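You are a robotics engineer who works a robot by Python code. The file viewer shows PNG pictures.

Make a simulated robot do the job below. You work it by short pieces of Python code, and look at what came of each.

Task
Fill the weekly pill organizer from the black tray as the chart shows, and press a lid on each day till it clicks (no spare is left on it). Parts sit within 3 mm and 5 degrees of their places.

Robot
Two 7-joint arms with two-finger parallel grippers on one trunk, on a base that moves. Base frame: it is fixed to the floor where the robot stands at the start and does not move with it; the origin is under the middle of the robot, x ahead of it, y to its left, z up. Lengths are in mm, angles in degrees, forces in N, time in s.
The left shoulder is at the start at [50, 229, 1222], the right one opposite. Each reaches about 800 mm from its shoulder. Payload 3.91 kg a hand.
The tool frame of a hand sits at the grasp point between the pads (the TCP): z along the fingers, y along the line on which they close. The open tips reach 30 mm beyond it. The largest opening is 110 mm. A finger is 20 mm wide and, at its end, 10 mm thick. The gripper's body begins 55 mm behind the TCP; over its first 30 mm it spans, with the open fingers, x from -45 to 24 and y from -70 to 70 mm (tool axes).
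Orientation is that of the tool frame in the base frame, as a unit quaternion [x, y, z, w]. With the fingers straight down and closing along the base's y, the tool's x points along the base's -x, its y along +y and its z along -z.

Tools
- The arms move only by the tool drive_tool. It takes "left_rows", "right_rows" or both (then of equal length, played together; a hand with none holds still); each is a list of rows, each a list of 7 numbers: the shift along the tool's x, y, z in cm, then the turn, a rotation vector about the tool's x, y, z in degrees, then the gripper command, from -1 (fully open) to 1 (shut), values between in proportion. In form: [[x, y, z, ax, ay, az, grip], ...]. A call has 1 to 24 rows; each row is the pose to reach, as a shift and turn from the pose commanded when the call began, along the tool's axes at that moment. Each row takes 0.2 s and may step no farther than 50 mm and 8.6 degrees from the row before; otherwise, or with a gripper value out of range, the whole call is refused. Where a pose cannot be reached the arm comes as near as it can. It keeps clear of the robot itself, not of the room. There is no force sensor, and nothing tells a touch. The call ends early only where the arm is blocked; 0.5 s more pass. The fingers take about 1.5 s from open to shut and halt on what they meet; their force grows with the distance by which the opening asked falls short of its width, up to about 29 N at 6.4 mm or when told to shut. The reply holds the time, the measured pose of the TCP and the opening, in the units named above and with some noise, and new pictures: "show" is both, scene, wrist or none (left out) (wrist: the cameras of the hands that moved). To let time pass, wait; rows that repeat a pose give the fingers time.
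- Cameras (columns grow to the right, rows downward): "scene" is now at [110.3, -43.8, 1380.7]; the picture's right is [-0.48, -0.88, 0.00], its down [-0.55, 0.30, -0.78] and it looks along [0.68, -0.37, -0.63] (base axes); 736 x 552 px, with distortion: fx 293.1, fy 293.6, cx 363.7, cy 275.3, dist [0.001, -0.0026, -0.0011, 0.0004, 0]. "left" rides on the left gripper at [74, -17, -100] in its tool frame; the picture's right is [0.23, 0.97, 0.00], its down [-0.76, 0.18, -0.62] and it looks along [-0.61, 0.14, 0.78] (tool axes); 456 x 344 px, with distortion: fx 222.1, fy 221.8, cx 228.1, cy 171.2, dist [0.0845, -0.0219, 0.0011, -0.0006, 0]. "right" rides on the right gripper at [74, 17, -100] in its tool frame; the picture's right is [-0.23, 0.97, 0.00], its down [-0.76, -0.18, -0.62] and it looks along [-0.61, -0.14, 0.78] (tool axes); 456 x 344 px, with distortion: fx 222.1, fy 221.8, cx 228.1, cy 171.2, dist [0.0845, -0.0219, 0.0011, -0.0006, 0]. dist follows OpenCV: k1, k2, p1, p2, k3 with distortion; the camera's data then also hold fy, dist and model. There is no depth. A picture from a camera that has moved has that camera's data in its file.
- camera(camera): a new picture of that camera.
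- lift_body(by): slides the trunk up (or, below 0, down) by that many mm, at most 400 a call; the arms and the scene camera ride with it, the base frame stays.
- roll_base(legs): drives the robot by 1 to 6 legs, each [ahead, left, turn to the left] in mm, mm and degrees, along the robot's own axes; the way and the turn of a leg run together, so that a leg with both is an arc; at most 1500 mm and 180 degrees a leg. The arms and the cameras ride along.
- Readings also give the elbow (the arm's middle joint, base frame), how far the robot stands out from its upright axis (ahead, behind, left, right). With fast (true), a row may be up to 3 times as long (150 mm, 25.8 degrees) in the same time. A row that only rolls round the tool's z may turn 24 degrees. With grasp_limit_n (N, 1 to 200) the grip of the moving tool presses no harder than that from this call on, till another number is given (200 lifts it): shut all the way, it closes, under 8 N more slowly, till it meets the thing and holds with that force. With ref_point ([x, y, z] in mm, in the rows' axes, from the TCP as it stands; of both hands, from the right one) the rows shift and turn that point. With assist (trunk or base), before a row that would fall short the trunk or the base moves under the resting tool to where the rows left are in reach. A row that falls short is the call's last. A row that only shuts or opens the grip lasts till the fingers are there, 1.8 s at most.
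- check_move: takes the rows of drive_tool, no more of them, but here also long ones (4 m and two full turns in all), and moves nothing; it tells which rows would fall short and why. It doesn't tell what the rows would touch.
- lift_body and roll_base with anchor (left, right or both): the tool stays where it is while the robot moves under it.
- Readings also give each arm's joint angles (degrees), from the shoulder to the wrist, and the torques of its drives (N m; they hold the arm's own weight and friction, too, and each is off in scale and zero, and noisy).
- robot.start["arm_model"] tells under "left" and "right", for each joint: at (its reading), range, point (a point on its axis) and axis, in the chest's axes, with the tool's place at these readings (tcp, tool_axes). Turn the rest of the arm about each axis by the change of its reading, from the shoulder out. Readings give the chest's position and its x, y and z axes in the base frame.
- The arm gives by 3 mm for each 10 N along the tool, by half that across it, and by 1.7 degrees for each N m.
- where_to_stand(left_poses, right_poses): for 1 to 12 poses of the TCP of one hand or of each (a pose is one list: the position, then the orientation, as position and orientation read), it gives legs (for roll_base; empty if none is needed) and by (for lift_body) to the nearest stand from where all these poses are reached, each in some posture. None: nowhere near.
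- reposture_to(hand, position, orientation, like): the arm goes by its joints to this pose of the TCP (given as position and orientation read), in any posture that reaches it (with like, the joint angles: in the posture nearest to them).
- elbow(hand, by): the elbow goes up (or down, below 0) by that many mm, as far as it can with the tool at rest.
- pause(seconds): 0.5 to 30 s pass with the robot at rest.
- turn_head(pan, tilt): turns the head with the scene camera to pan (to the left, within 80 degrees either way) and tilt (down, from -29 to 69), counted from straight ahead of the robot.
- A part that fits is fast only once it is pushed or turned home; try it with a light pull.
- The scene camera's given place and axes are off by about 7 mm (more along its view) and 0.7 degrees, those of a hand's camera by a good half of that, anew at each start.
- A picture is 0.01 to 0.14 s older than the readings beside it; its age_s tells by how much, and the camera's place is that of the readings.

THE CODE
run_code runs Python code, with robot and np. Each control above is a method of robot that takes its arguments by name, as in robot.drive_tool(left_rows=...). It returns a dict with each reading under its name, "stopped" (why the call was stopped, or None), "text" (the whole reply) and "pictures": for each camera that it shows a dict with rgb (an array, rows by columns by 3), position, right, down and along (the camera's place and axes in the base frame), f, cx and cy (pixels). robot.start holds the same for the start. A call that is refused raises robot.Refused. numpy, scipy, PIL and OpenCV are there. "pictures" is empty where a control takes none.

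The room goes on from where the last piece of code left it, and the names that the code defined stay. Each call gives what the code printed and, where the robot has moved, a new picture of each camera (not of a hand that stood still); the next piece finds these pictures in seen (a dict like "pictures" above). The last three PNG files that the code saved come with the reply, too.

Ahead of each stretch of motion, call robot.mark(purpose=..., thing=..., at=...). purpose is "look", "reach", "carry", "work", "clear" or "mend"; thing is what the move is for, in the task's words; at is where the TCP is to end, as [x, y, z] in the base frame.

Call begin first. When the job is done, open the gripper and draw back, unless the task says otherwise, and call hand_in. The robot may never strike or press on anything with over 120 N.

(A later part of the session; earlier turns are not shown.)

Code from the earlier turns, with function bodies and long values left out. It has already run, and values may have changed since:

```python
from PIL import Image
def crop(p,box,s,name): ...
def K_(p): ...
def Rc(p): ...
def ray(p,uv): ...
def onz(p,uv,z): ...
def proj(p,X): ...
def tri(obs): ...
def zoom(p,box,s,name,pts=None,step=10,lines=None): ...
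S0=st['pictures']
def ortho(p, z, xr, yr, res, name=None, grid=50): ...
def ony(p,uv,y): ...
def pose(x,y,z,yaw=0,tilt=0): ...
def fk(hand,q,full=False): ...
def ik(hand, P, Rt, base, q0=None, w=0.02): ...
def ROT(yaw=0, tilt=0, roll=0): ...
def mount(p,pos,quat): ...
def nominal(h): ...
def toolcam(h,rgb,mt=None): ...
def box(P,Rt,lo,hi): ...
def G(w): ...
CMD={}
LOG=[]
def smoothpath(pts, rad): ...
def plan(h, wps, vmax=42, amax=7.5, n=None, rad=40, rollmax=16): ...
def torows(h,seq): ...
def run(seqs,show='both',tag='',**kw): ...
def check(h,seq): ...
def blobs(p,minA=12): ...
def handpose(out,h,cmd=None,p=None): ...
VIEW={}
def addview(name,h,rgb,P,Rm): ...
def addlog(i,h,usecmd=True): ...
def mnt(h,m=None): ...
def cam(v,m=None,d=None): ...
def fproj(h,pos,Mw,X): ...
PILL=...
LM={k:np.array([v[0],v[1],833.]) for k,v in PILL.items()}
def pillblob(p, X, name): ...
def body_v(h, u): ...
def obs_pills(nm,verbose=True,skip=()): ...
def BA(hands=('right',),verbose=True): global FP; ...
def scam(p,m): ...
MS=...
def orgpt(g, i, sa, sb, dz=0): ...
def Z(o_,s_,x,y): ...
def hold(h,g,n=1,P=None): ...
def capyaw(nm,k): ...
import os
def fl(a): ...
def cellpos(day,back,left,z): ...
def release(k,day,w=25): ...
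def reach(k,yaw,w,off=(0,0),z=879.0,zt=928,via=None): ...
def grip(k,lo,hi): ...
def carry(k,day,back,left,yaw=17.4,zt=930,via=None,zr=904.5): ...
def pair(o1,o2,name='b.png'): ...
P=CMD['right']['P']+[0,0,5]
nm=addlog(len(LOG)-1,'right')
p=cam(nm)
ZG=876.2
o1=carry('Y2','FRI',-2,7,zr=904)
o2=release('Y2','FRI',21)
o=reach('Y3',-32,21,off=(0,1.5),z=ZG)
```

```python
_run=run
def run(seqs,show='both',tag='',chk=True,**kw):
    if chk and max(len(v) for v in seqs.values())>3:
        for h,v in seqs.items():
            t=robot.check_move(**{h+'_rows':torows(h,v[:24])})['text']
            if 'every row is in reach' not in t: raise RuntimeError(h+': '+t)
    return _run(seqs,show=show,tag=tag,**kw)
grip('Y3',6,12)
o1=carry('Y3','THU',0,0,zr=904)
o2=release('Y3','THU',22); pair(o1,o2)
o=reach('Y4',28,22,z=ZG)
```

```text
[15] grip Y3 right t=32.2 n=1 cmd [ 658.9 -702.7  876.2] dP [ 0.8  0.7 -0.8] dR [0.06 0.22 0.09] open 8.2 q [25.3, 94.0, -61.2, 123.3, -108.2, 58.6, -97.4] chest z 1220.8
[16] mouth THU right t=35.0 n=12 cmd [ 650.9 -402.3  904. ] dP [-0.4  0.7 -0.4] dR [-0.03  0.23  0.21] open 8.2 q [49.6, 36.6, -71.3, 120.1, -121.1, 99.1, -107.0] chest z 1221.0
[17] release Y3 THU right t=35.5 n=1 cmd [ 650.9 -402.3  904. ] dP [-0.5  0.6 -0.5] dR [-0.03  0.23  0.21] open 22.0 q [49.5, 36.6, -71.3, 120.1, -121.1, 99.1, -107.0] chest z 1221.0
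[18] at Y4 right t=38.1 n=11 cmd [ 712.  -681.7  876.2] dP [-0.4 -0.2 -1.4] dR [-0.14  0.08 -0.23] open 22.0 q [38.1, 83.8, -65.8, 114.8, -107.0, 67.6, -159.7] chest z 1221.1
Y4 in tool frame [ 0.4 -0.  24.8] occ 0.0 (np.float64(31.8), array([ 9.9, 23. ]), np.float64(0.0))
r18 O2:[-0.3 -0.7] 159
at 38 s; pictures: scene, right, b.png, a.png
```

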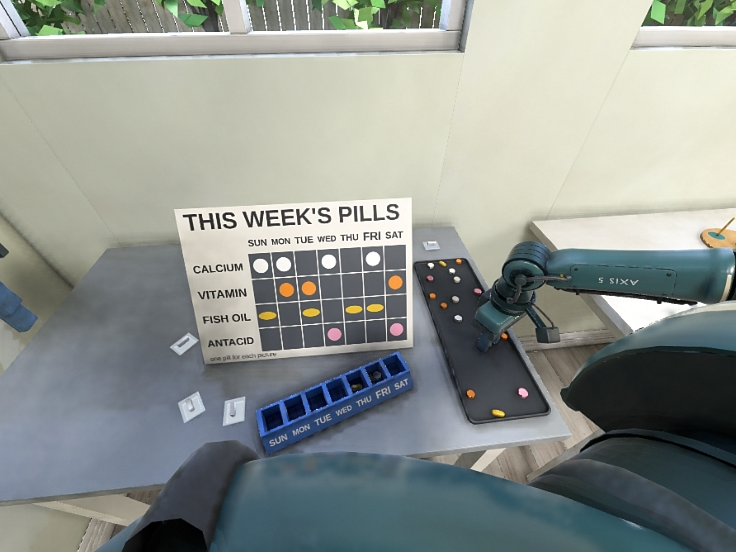

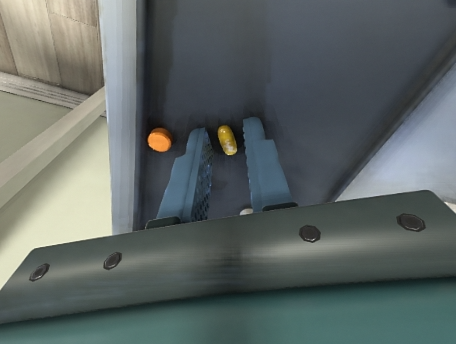

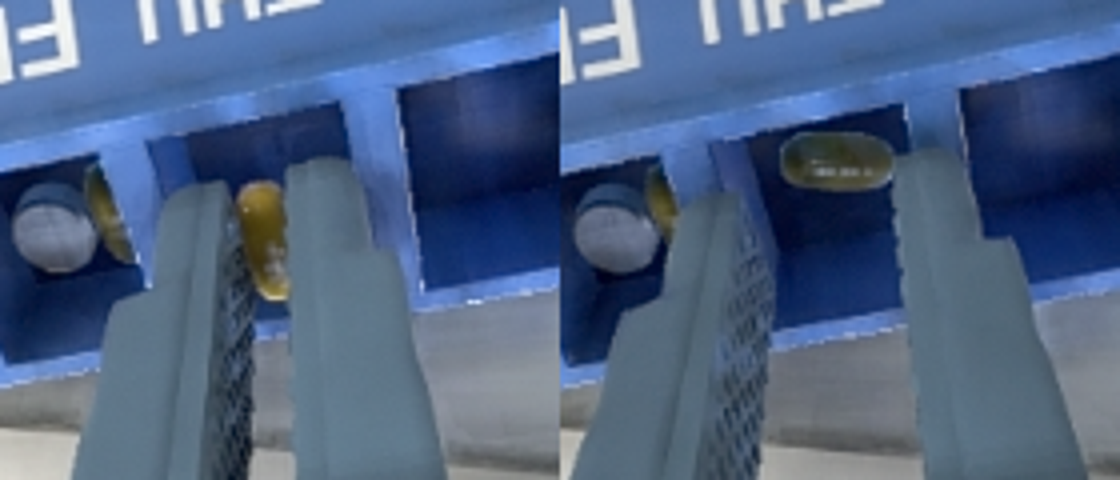

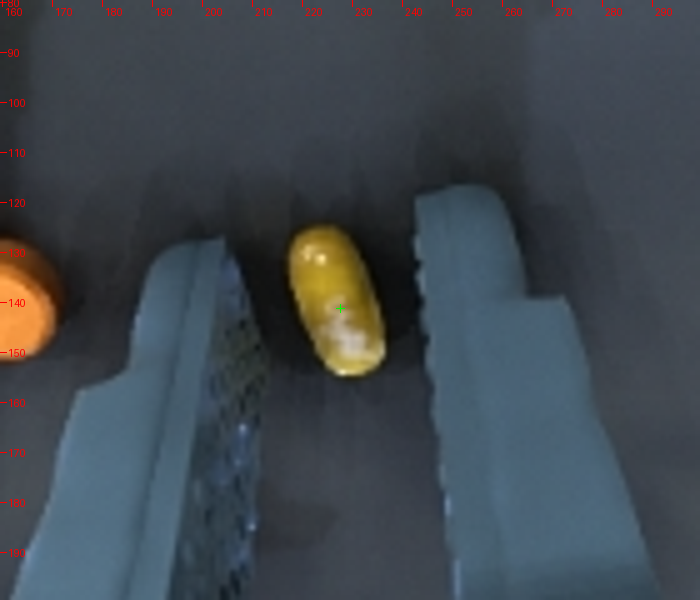

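```python
sA=scam(LOG[0]['out']['pictures']['scene'],MS); s0=scam(S0['scene'],MS)
TR,e=tri([(sA,(412,198.5)),(s0,(384.5,158.3))]);print('TR',TR,e)
BR,e=tri([(sA,(413,347)),(s0,(404,255)),(cam('r1'),(399,65))]);print('BR',BR,e)
BL,e=tri([(sA,(205,365)),(s0,(272.5,295))]);print('BL',BL,e)
TL=BL+TR-BR;print('TL',TL,proj(sA,TL))
def chart_dist(X):
    X=np.atleast_2d(X);u=BL-BR;v=TR-BR
    a=np.clip((X-BR)@u/(u@u),0,1);b=np.clip((X-BR)@v/(v@v),0,1)
    return np.linalg.norm(X-(BR+a[:,None]*u+b[:,None]*v),axis=1)
def handpts(h,w=30):
    sg=1 if h=='right' else -1; Pp=[]
    for z in np.arange(-55,31,14):
        for x in(-10,10):
            for y in(-w/2-12,w/2+12): Pp.append((x,y,z))
    for z in(-55,-75,-100):
        for y in np.linspace(-66,66,7):
            for x in(-28,0,26): Pp.append((x,y,z))
        Pp+=[(-45,y,z) for y in(-20,0,20)]
    for z in(-115,-135):
        for a in np.arange(0,360,30): Pp.append((42*np.cos(np.radians(a)),42*np.sin(np.radians(a)),z))
    for z in(-160,-190,-225):
        for a in np.arange(0,360,30): Pp.append((62*np.cos(np.radians(a)),62*np.sin(np.radians(a)),z))
    for x in(58,100):
        for y in(0,38):
            for z in(-88,-130): Pp.append((x,sg*y,z))
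    return np.array(Pp,float)
def clearance(h,seq):
    H=handpts(h); prev=(CMD[h]['P'],CMD[h]['R']); m=1e9
    for P,Rm,g in seq:
        for t in(.25,.5,.75,1):
            m=min(m,chart_dist(H@(Rm if t>.5 else prev[1]).T+prev[0]*(1-t)+P*t).min())
        prev=(P,Rm)
    return m
def run(seqs,show='both',tag='',chk=True,minclear=15,**kw):
    if chk and max(len(v) for v in seqs.values())>3:
        for h,v in seqs.items():
            t=robot.check_move(**{h+'_rows':torows(h,v[:24])})['text']
            if 'every row is in reach' not in t: raise RuntimeError(h+': '+t)
            c=clearance(h,v)
            if c<minclear: raise RuntimeError(f'chart clearance {c:.0f}')
            if c<40: print('chart clearance',round(c))
    return _run(seqs,show=show,tag=tag,**kw)
grip('Y4',6,12)
o1=carry('Y4','TUE',0,6.5,zr=904)
o2=release('Y4','TUE',28); pair(o1,o2)
o=reach('P1',-60,28,z=ZG+0.5)
```

```text
TR [ 874.91348121 -533.09267493 1103.55942326] [array([-0. , -0.1]), array([0., 0.])]
BR [ 724.74839481 -527.77556577  844.32412384] [array([-0.3, -0. ]), array([ 0.1, -0.1]), array([-0.5, -0.1])]
BL [ 737.1348881  -106.8664602   843.39750334] [array([-0.4, -0.5]), array([0.4, 0.3])]
TL [ 887.2999745  -112.18356936 1102.63280276] [174.80648166 210.28411318]
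[19] grip Y4 right t=39.5 n=1 cmd [ 712.  -681.7  876.2] dP [-0.5 -0.1 -1.4] dR [-0.14  0.08 -0.23] open 8.2 q [38.1, 83.8, -65.8, 114.8, -107.0, 67.6, -159.6] chest z 1221.0
[20] mouth TUE right t=42.5 n=13 cmd [ 626.2 -323.8  904. ] dP [-0.1  1.   0.6] dR [0.1  0.13 0.21] open 8.2 q [56.9, 22.4, -80.4, 112.5, -119.7, 97.5, -97.1] chest z 1221.0
[21] release Y4 TUE right t=43.3 n=1 cmd [ 626.2 -323.8  904. ] dP [-0.1  0.8  0.6] dR [0.1  0.13 0.21] open 28.3 q [56.9, 22.5, -80.4, 112.5, -119.7, 97.5, -97.1] chest z 1221.0
[22] at P1 right t=46.7 n=15 cmd [ 602.8 -700.9  876.7] dP [-0.1  0.1  0.2] dR [ 0.  0. -0.] open 28.3 q [32.6, 100.1, -76.7, 132.9, -116.5, 52.9, -62.0] chest z 1221.0
P1 in tool frame [ 0.5  0.3 25.9] occ 0.0 
r22 P1:[-0.2 -0.6] 198
at 47 s; pictures: scene, right, b.png, a.png
```

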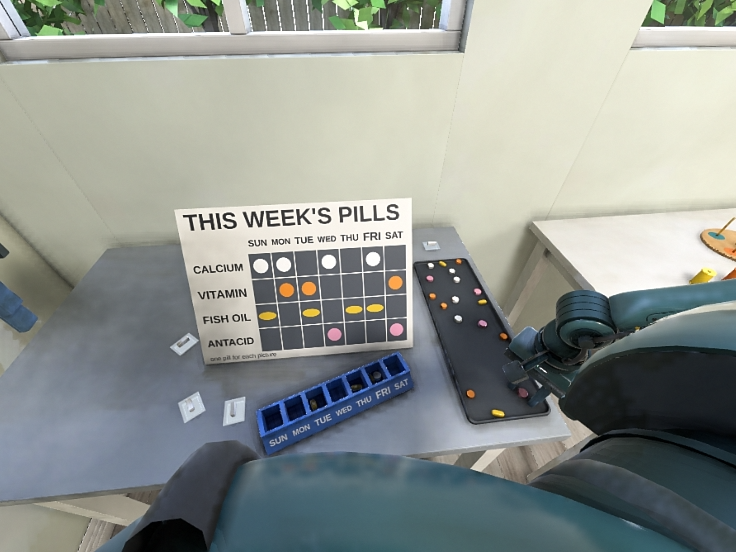

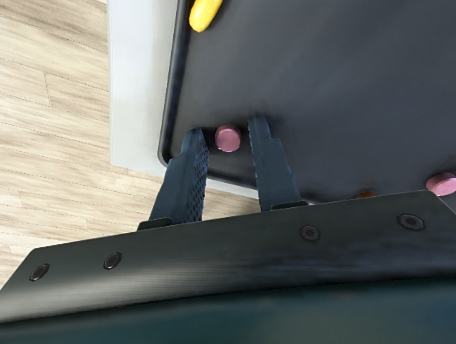

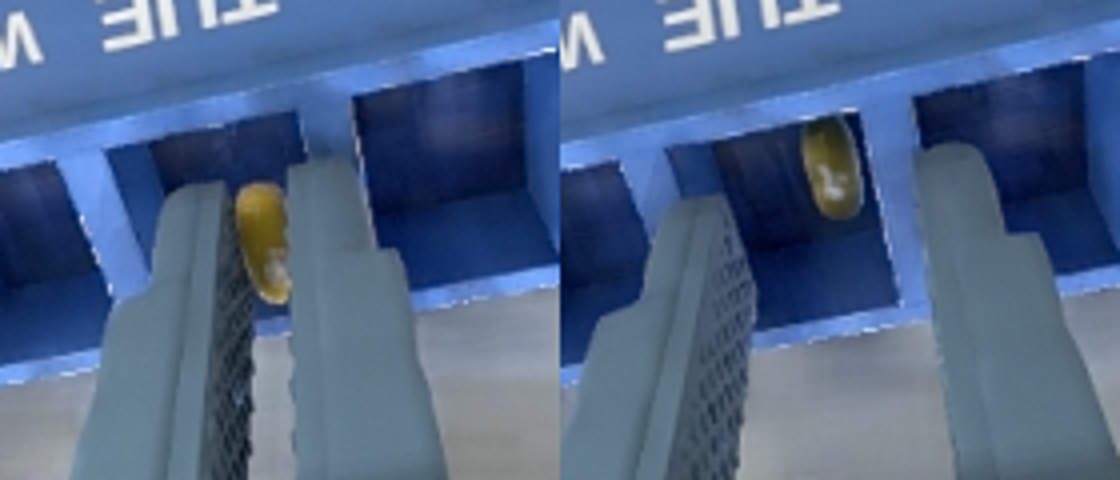

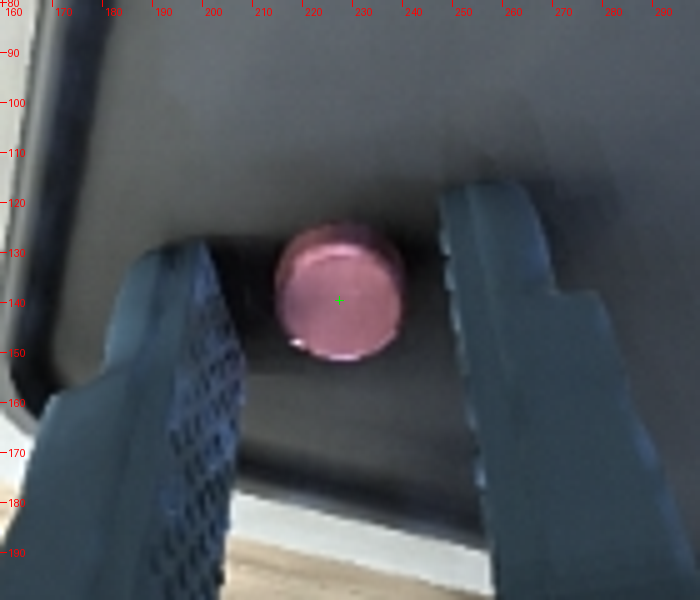

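```python
grip('P1',12,19)
o1=carry('P1','SAT',6.5,3,yaw=-60,zr=904)
o2=release('P1','SAT',26); pair(o1,o2)
o=reach('O1',-75,26,off=(0,-0.7),z=ZG+0.3)
```

```text
[23] grip P1 right t=48.2 n=1 cmd [ 602.8 -700.9  876.7] dP [-0.2  0.1  0.2] dR [ 0.  0. -0.] open 15.9 q [32.5, 100.1, -76.7, 132.9, -116.5, 52.9, -62.0] chest z 1221.0
chart clearance 32
[24] mouth SAT right t=50.7 n=10 cmd [ 678.9 -469.9  904. ] dP [1.2 0.6 0.3] dR [ 0.  0. -0.] open 15.9 q [47.6, 49.9, -67.5, 122.0, -118.1, 93.8, -39.1] chest z 1221.7
[25] release P1 SAT right t=51.2 n=1 cmd [ 678.9 -469.9  904. ] dP [1.2 0.6 0.2] dR [ 0.  0. -0.] open 25.9 q [47.6, 49.9, -67.5, 122.0, -118.2, 93.8, -39.1] chest z 1221.7
chart clearance 33
[26] at O1 right t=53.2 n=8 cmd [ 612.7 -607.1  876.5] dP [-1.2  1.1 -0.3] dR [ 0.27 -0.21 -0.05] open 25.9 q [30.7, 81.6, -67.4, 135.9, -122.7, 71.1, -31.7] chest z 1221.7
r26
at 53 s; pictures: scene, right, b.png, a.png
```

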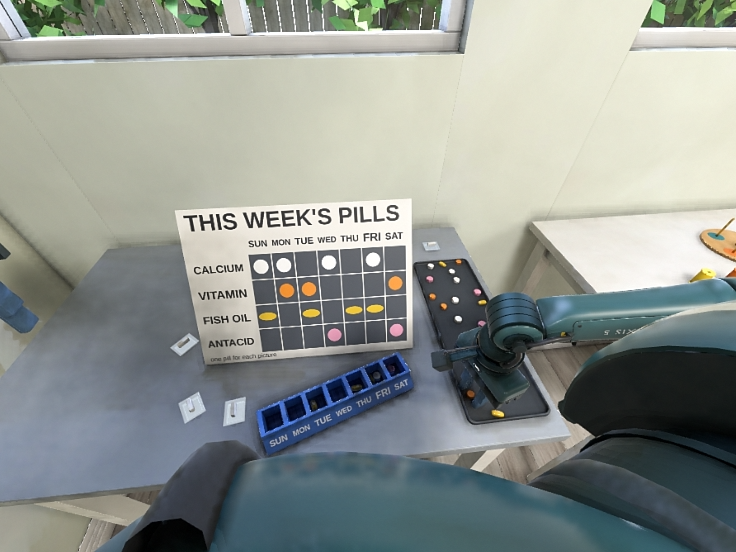

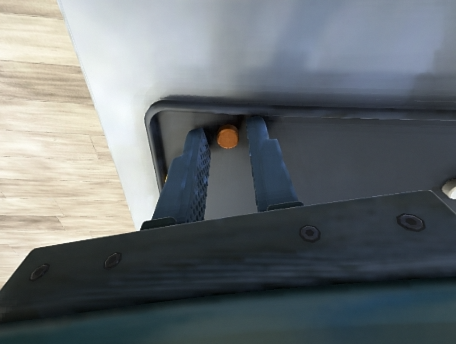

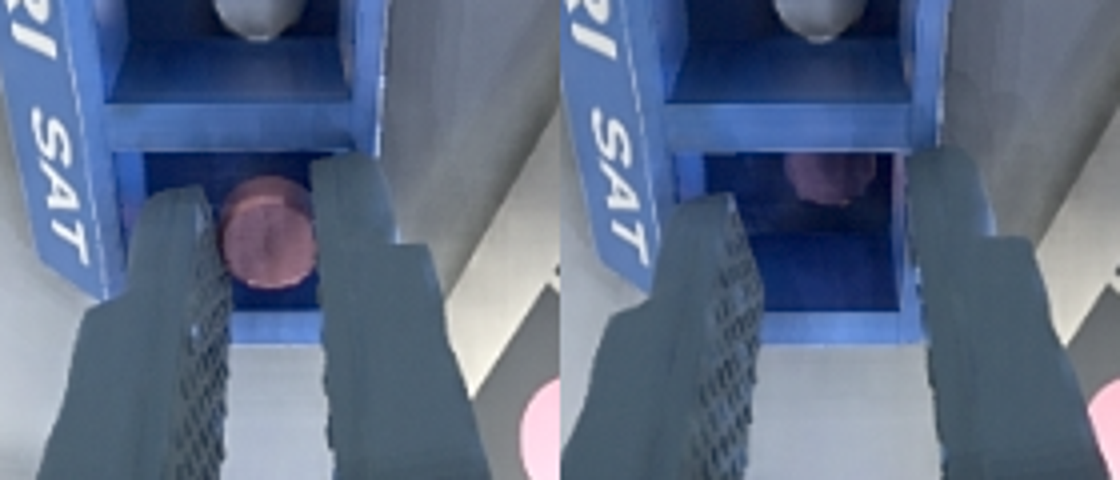

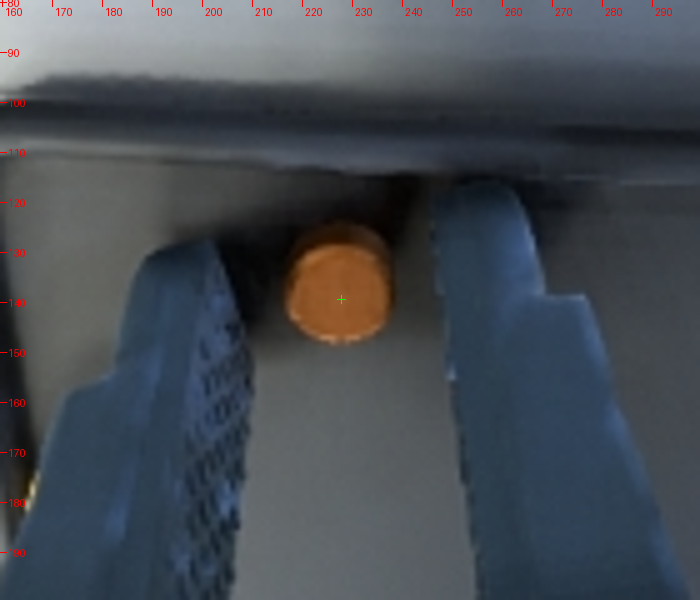

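```python
grip('O1',10,17)
o1=carry('O1','SAT',-7,-3,yaw=-73,zr=904)
o2=release('O1','SAT',25); pair(o1,o2)
im=[ortho(cam(n),851,(690,860),(-760,-670),0.2,f,10) for n,f in(('r18','a.png'),('rP3','c.png'))]
Image.fromarray(np.hstack([np.array(Image.open(f)) for f in('a.png','c.png')])).save('a.png');os.remove('c.png')
print(LM['O2'],LM['Y5'])
```

```text
[27] grip O1 right t=54.6 n=1 cmd [ 612.7 -607.1  876.5] dP [-1.3  1.1 -0.4] dR [ 0.27 -0.21 -0.05] open 13.3 q [30.6, 81.6, -67.4, 135.9, -122.7, 71.0, -31.7] chest z 1221.7
[28] mouth SAT right t=56.5 n=8 cmd [ 667.8 -479.7  904. ] dP [ 0.6 -1.3 -0.5] dR [ 0.07  0.09 -0.17] open 13.3 q [45.9, 52.2, -66.9, 124.7, -118.6, 93.3, -25.7] chest z 1221.4
[29] release O1 SAT right t=57.1 n=1 cmd [ 667.8 -479.7  904. ] dP [ 0.5 -1.4 -0.5] dR [ 0.16  0.02 -0.17] open 25.4 q [45.9, 52.2, -66.9, 124.7, -118.6, 93.3, -25.7] chest z 1221.4
[ 723.17064369 -722.93058789  850.71205557] [ 820.65974031 -718.17862143  850.53804186]
at 57 s; pictures: scene, right, b.png, a.png
```

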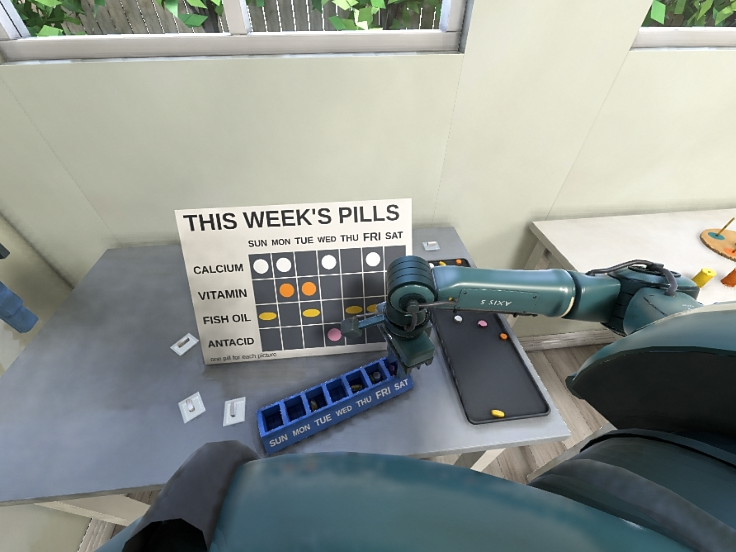

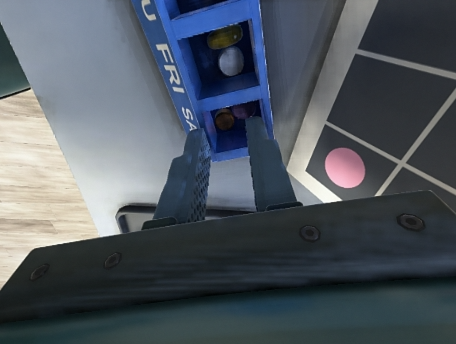

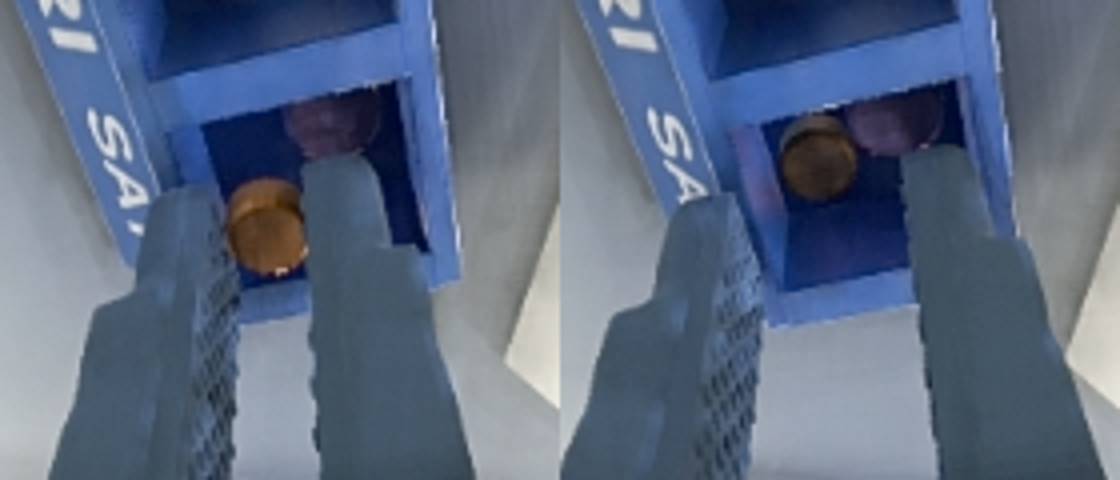

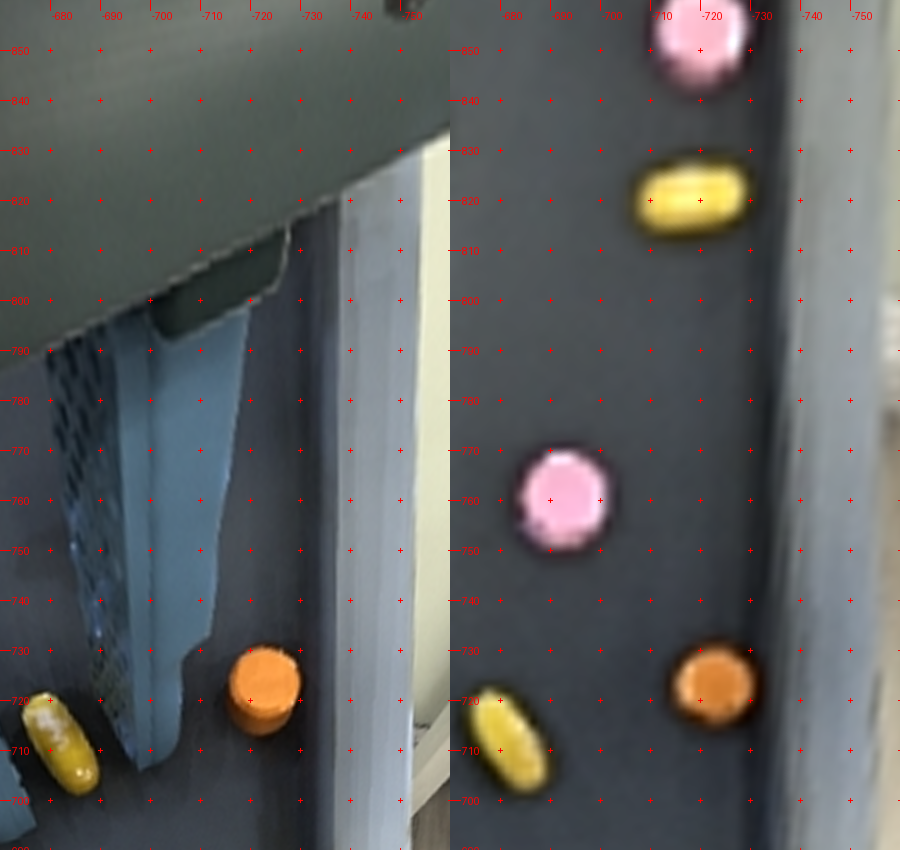

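```python
o=reach('O2',-90.5,24,off=(0,3.5),z=ZG+0.3)
```

```text
[30] at O2 right t=59.6 n=10 cmd [ 723.2 -719.4  876.5] dP [0.7 0.8 1.2] dR [-0.08  0.08  0.18] open 25.4 q [34.2, 86.7, -62.2, 109.8, -103.0, 65.1, -49.3] chest z 1221.4
O2 in tool frame [-2.5  0.4 26.4] occ 0.0 
r30 O2:[ 0.2 -1.4] 147; P2:[ 2.2 -2.5] 247; Y5:[ 2.3 -2.2] 220
at 60 s; pictures: scene, right, a.png
```

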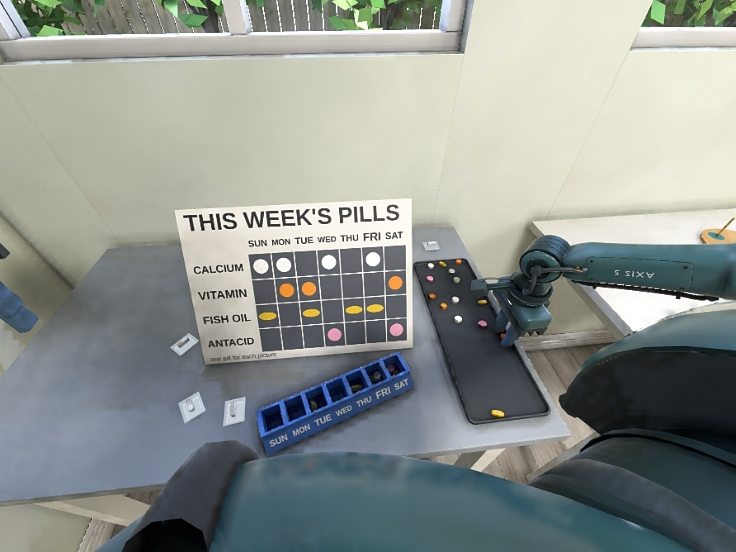

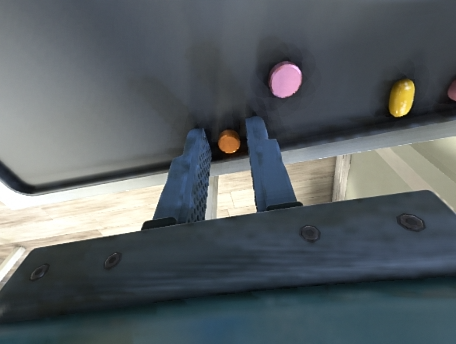

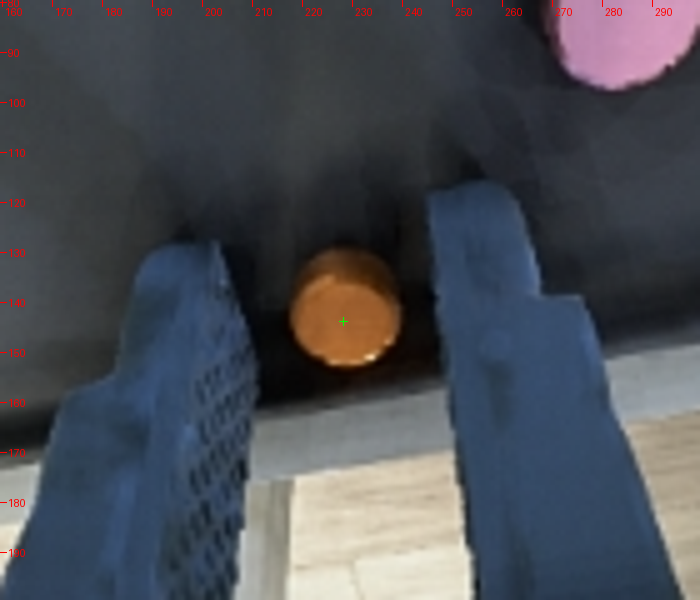

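```python
grip('O2',10,17)
o1=carry('O2','TUE',2,-2,yaw=-73,zr=904)
o2=release('O2','TUE',24); pair(o1,o2)
BA()
print(capyaw('r30','Y5'),LM['Y5'])
o=reach('Y5',-85,19,off=(-0.3,2),z=ZG,via=[((700,-620,930),ROT(-80),19)])
```

```text
[31] grip O2 right t=61.0 n=1 cmd [ 723.2 -719.4  876.5] dP [0.7 1.3 1. ] dR [-0.08  0.08  0.18] open 12.7 q [34.2, 86.6, -62.1, 109.8, -103.1, 65.2, -49.2] chest z 1221.4
[32] mouth TUE right t=64.1 n=14 cmd [ 630.7 -331.3  904. ] dP [0.8 1.2 0.5] dR [-0.32 -0.05 -0.07] open 12.6 q [57.3, 23.9, -80.6, 113.2, -119.2, 97.3, -6.9] chest z 1221.8
[33] release O2 TUE right t=64.7 n=1 cmd [ 630.7 -331.3  904. ] dP [0.9 1.1 0.5] dR [-0.32 -0.05 -0.07] open 24.0 q [57.3, 24.0, -80.6, 113.2, -119.3, 97.3, -6.9] chest z 1221.8
mount right [ 0.5   0.3   5.58 -0.15  0.31 -0.41] sd [0.47 0.43 0.79 0.15 0.17 0.16]
FP [0.66 9.62] pill z 849.6 sd 0.87
{'rP3': 0.1, 'r0': 0.17, 'r1': 0.15, 'r2': 0.16, 'r7': 0.05, 'r9': 0.06, 'r14': 0.16, 'r18': 0.07, 'r22': 0.07, 'r30': 0.12, 'fingright': 0.48}
(np.float64(-83.0), array([11.5, 21.3]), np.float64(0.0)) [ 821.58597294 -718.10058662  849.61592747]
[34] at Y5 right t=68.0 n=15 cmd [ 821.3 -716.1  876.2] dP [ 0.5 -0.8 -0.7] dR [0.08 0.08 0.03] open 19.8 q [50.4, 71.6, -67.9, 87.1, -101.2, 73.8, -65.3] chest z 1221.8
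Y5 in tool frame [-0.5 -0.1 25.9] occ 0.0 (np.float64(-86.3), array([ 9.3, 23.1]), np.float64(0.0))
r34 P2:[-2.3 -0.5] 238; W3:[ 0.6 -2.2] 274; W4:[ 0.6 -1.5] 281
at 68 s; pictures: scene, right, b.png, a.png
```

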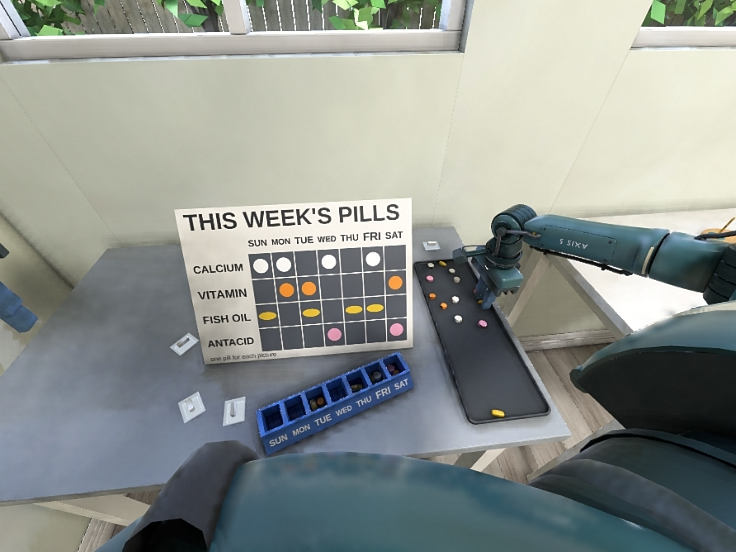

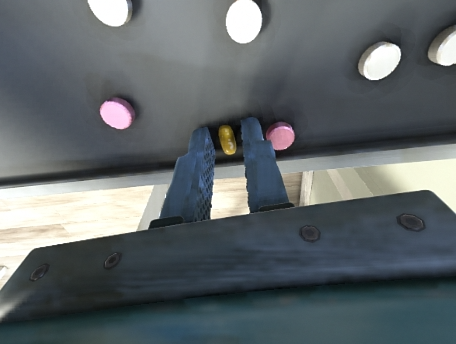

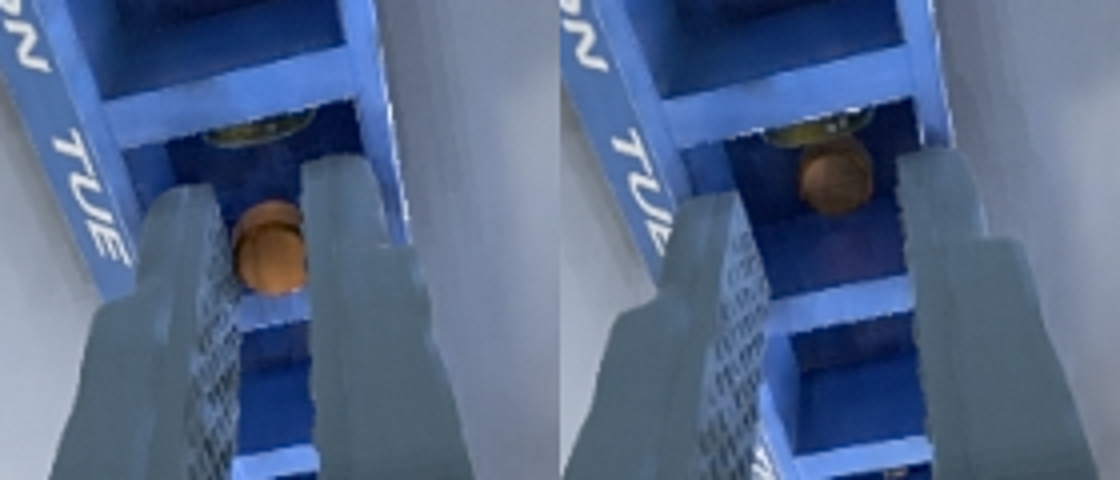

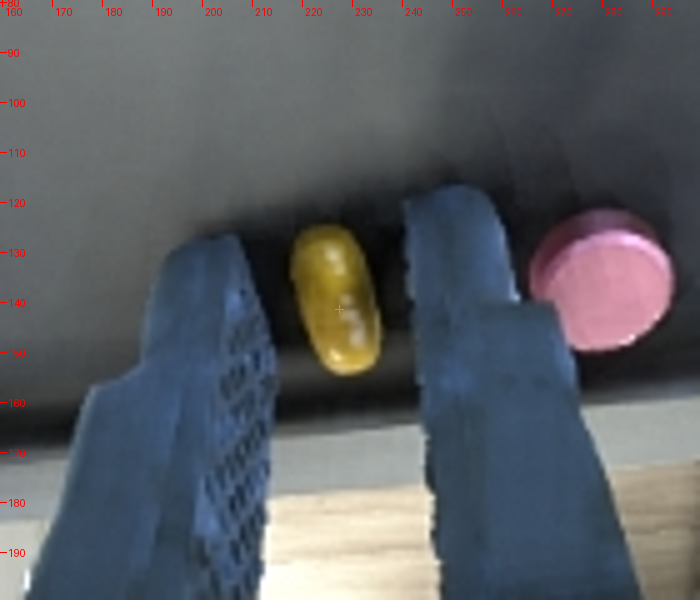

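```python
grip('Y5',6,12)
o1=carry('Y5','SUN',8,0.3,yaw=-65,zr=904,via=[((695,-600,932),ROT(-78),None)])
o2=release('Y5','SUN',28); pair(o1,o2)
o=reach('P2',-45,28,z=ZG+0.3,via=[((690,-590,930),ROT(-50),28)])
```

```text
[35] grip Y5 right t=69.2 n=1 cmd [ 821.3 -716.1  876.2] dP [ 0.5 -0.7 -0.8] dR [0.08 0.08 0.11] open 8.3 q [50.4, 71.6, -67.8, 87.1, -101.2, 73.8, -65.3] chest z 1221.8
[36] mouth SUN right t=72.9 n=17 cmd [ 613.  -254.9  904. ] dP [-1.1  0.3 -0.2] dR [-0.04  0.16 -0.25] open 8.3 q [58.9, 9.5, -82.4, 101.4, -119.7, 97.4, -12.0] chest z 1222.2
[37] release Y5 SUN right t=73.7 n=1 cmd [ 613.  -254.9  904. ] dP [-1.1  0.2 -0.2] dR [-0.04  0.16 -0.25] open 28.1 q [58.9, 9.5, -82.4, 101.4, -119.7, 97.4, -12.0] chest z 1222.2
[38] at P2 right t=77.2 n=16 cmd [ 761.4 -692.9  876.5] dP [1.1 0.9 0.1] dR [-0.17  0.19  0.08] open 28.1 q [51.1, 78.7, -74.7, 103.4, -102.9, 69.7, -94.0] chest z 1222.2
P2 in tool frame [ 1.  -0.3 26.8] occ 0.0 
r38 P2:[-0.4 -1.1] 207; W2:[ 1.1 -1. ] 251; O3:[ 0.1 -0.3] 239; W3:[0.4 0.1] 208
at 77 s; pictures: scene, right, b.png, a.png
```

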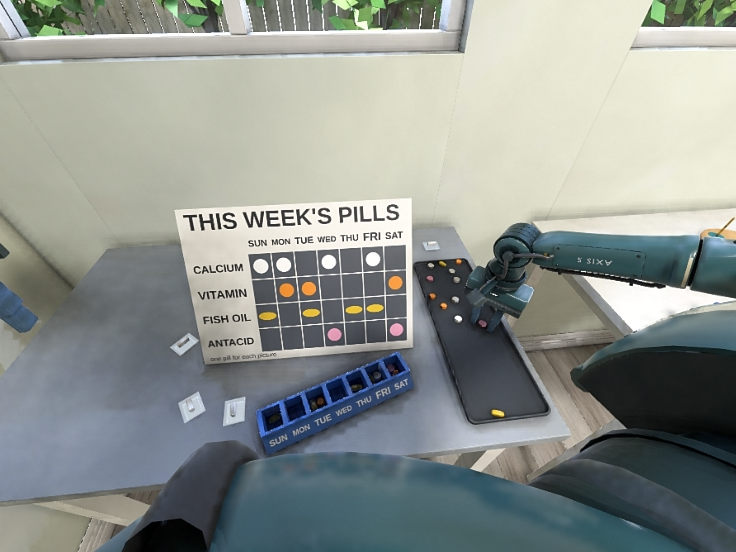

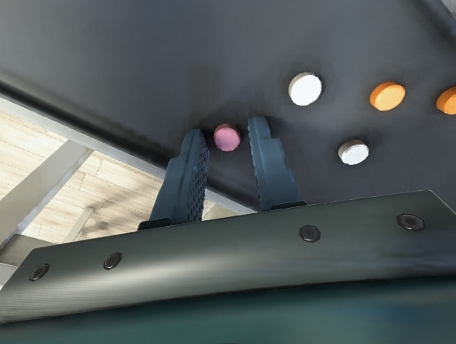

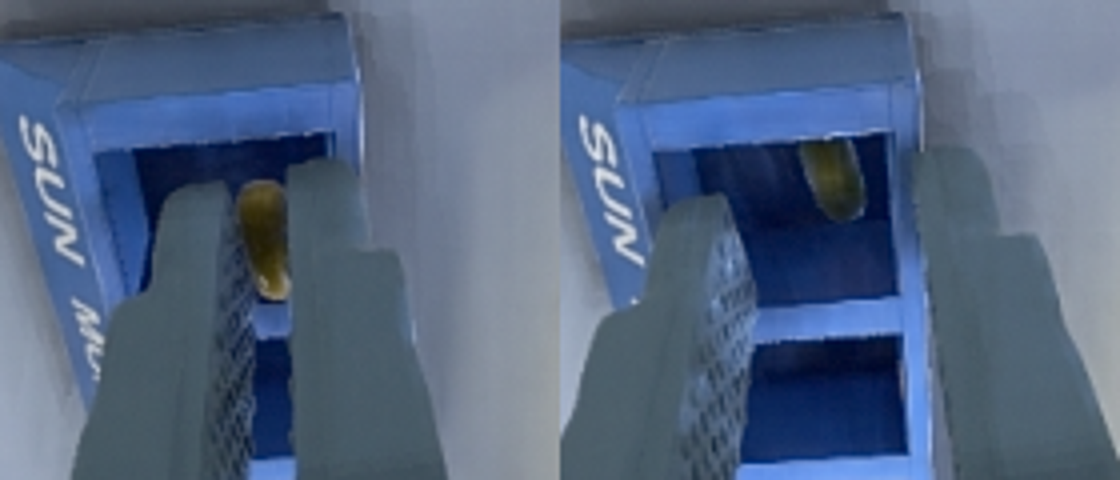

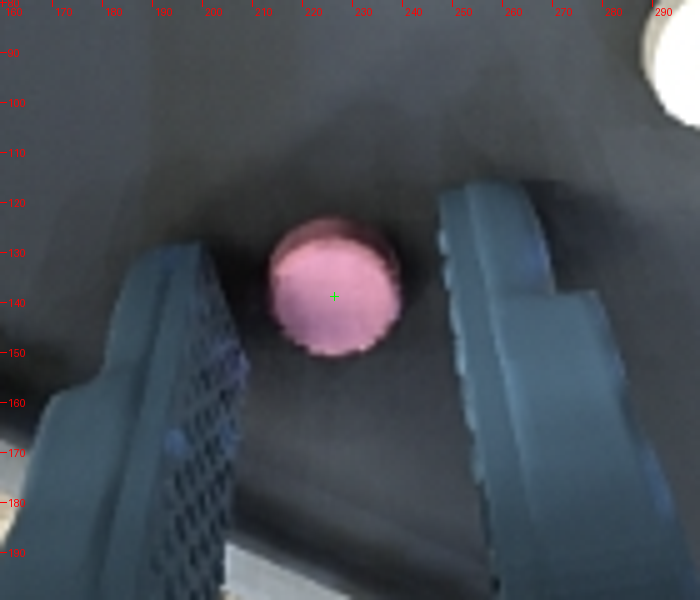

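```python
grip('P2',12,19)
o1=carry('P2','WED',7,3,yaw=-40,zr=904,via=[((695,-585,932),None,None)])
o2=release('P2','WED',28); pair(o1,o2)
o=reach('W2',-30,28,z=ZG+0.3,via=[((700,-575,930),ROT(-35),28)])
```

```text
[39] grip P2 right t=78.6 n=1 cmd [ 761.4 -692.9  876.5] dP [-0.4  0.1 -0.7] dR [-0.17  0.19  0.08] open 15.7 q [51.0, 78.8, -74.7, 103.4, -102.9, 69.6, -94.1] chest z 1222.2
chart clearance 40
[40] mouth WED right t=81.5 n=13 cmd [ 645.3 -361.2  904. ] dP [-0.1 -0.9 -0.4] dR [ 0.07 -0.15  0.01] open 15.7 q [58.9, 30.5, -81.4, 115.8, -117.5, 94.2, -42.7] chest z 1221.3
[41] release P2 WED right t=82.1 n=1 cmd [ 645.3 -361.2  904. ] dP [ 0.  -0.7 -0.5] dR [ 0.07 -0.15  0.01] open 27.7 q [58.9, 30.5, -81.4, 115.7, -117.5, 94.1, -42.7] chest z 1221.7
chart clearance 32
[42] at W2 right t=85.0 n=12 cmd [ 780.3 -645.2  876.5] dP [ 1.   0.3 -0.9] dR [ 0.17  0.19 -0.02] open 27.7 q [56.5, 71.1, -77.8, 101.4, -104.4, 73.0, -103.7] chest z 1222.1
W2 in tool frame [ 1.2  0.6 26.3] occ 0.0 
r42 W2:[ 0.6 -1.5] 192; O4:[-0.3 -0.5] 149
at 85 s; pictures: scene, right, b.png, a.png
```

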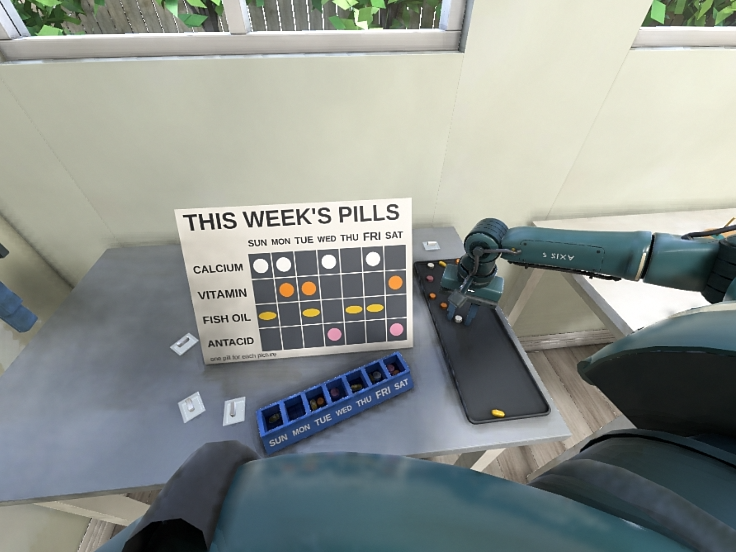

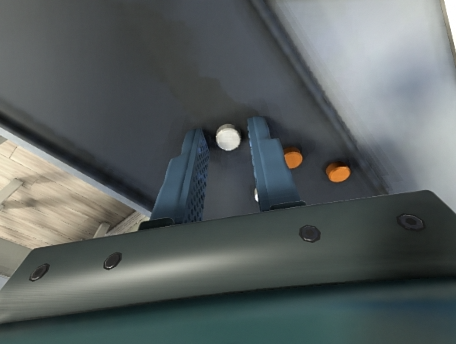

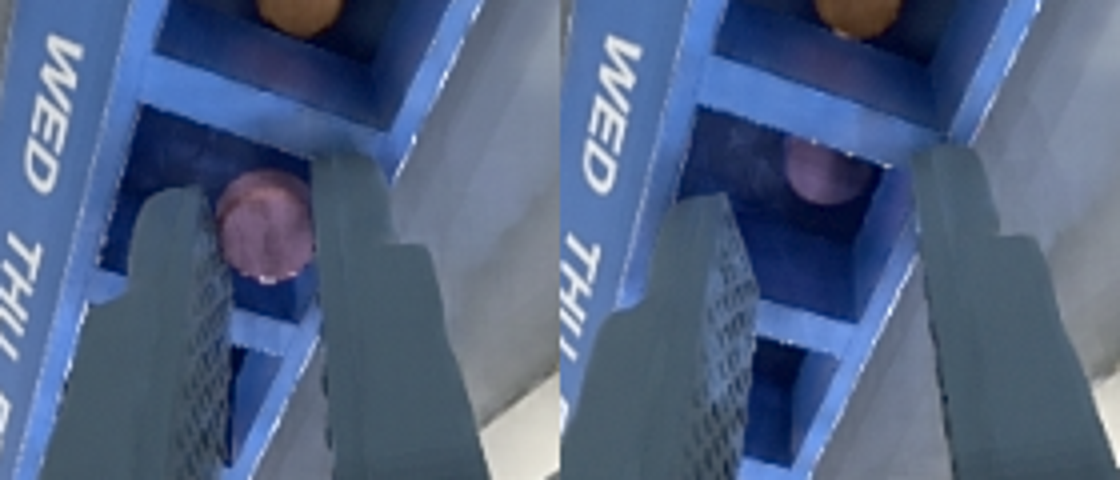

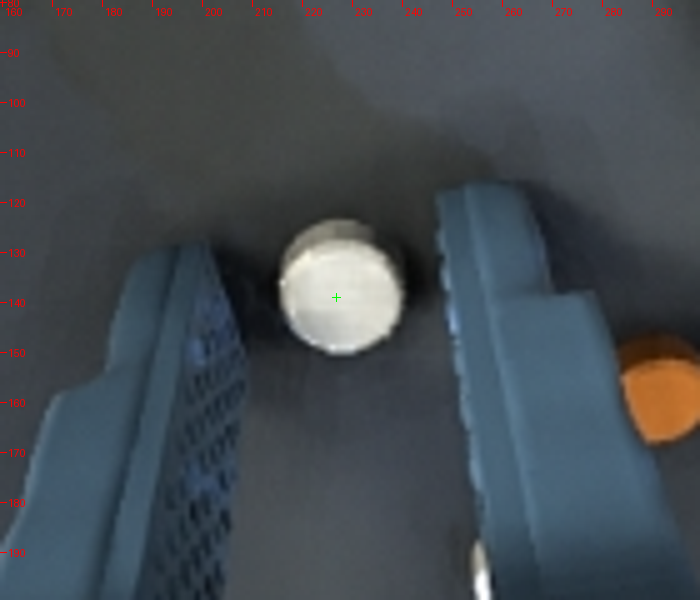

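```python
grip('W2',12,19)
o1=carry('W2','WED',-6.5,-3.5,yaw=-25,zr=904,via=[((690,-585,932),None,None)])
o2=release('W2','WED',25); pair(o1,o2)
o=reach('O3',-15,25,off=(-0.5,0),z=ZG+0.3,via=[((705,-600,930),ROT(-18),25)])
```

```text
[43] grip W2 right t=86.3 n=1 cmd [ 780.3 -645.2  876.5] dP [ 1.1  0.2 -0.9] dR [ 0.17  0.19 -0.02] open 14.5 q [56.5, 71.1, -77.8, 101.4, -104.4, 72.9, -103.7] chest z 1222.1
chart clearance 39
[44] mouth WED right t=89.1 n=12 cmd [ 634.4 -371.4  904. ] dP [ 0.1  0.9 -0.1] dR [ 0.05  0.22 -0.18] open 14.5 q [59.1, 32.2, -82.8, 118.5, -117.2, 93.6, -56.0] chest z 1221.1
[45] release W2 WED right t=89.7 n=1 cmd [ 634.4 -371.4  904. ] dP [ 0.2  0.7 -0.2] dR [ 0.05  0.22 -0.18] open 24.9 q [59.1, 32.2, -82.8, 118.5, -117.3, 93.6, -56.1] chest z 1221.1
chart clearance 21
[46] at O3 right t=92.9 n=13 cmd [ 819.9 -624.8  876.5] dP [ 0.4  0.1 -1.9] dR [-0.11  0.01  0.3 ] open 24.9 q [57.8, 63.3, -75.3, 92.2, -104.9, 76.3, -121.3] chest z 1221.1
O3 in tool frame [ 0.5  1.5 26. ] occ 0.0 
r46 O3:[ 1.4 -0.9] 157
at 93 s; pictures: scene, right, b.png, a.png
```

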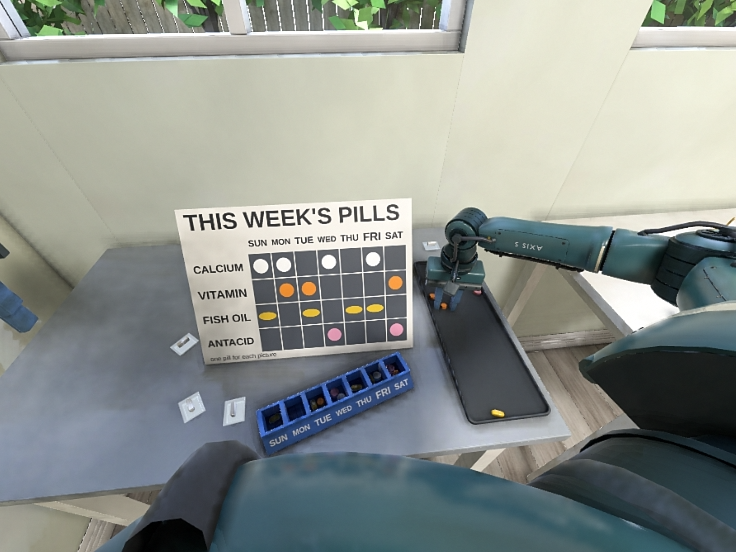

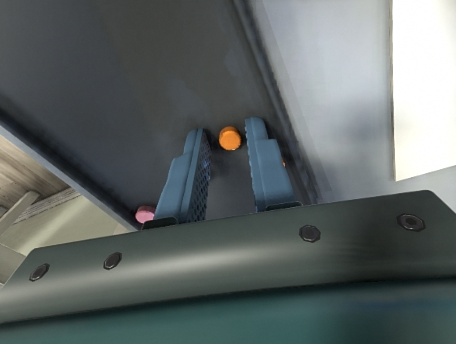

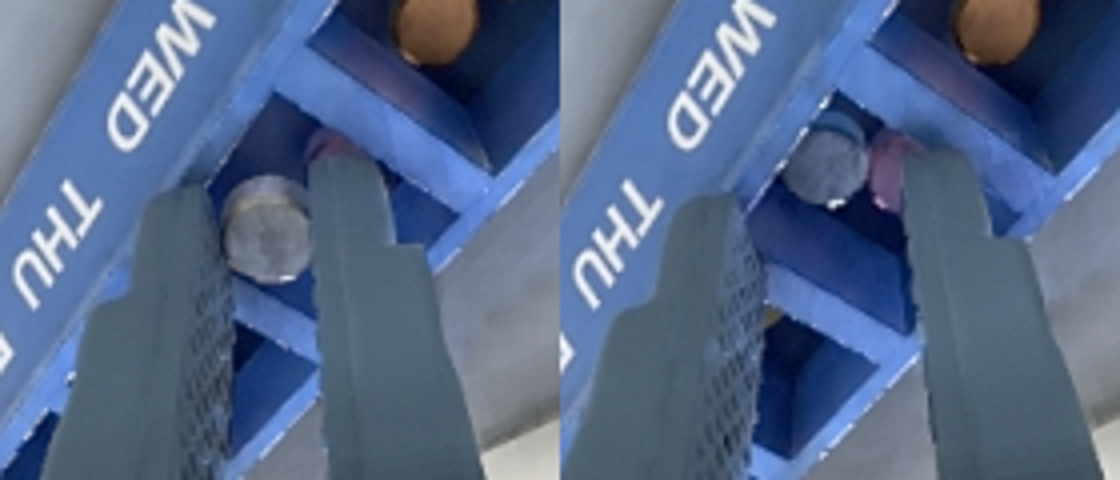

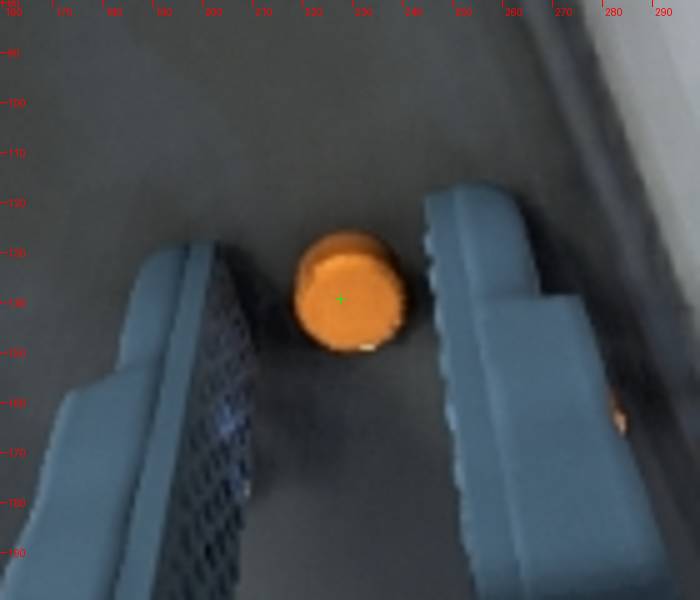

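```python
grip('O3',10,17)
o1=carry('O3','MON',7.5,3.5,yaw=-10,zr=904,via=[((690,-612,932),None,None)])
o2=release('O3','MON',27); pair(o1,o2)
o=reach('W3',-20,28,z=ZG+0.5,via=[((695,-605,930),ROT(-15),28)])
```

```text
[47] grip O3 right t=94.2 n=1 cmd [ 819.9 -624.8  876.5] dP [0.9 0.8 0.2] dR [-0.11  0.01  0.3 ] open 13.0 q [57.8, 63.3, -75.3, 92.2, -104.9, 76.4, -121.3] chest z 1221.1
chart clearance 23
[48] mouth MON right t=97.6 n=15 cmd [ 622.9 -288.2  904. ] dP [ 1.   0.1 -0.5] dR [ 0.24  0.09 -0.1 ] open 13.0 q [61.8, 16.4, -85.0, 106.7, -116.9, 94.1, -66.8] chest z 1221.2
[49] release O3 MON right t=98.2 n=1 cmd [ 622.9 -288.2  904. ] dP [ 0.9  0.3 -0.5] dR [-0.22  0.13  0.02] open 27.2 q [61.9, 16.1, -85.1, 106.3, -116.6, 94.5, -66.8] chest z 1221.2
chart clearance 40
[50] at W3 right t=101.8 n=16 cmd [ 836.6 -658.4  876.7] dP [ 0.8 -1.7 -1. ] dR [-0.09  0.13  0.19] open 27.2 q [58.2, 64.6, -75.1, 86.5, -102.5, 75.3, -123.2] chest z 1221.2
W3 in tool frame [ 1.6  1.7 26.4] occ 0.0 
r50 W3:[ 1.2 -1.3] 204; O4:[ 0.5 -1.5] 191; P4:[ 0.1 -0.3] 213
at 102 s; pictures: scene, right, b.png, a.png
```

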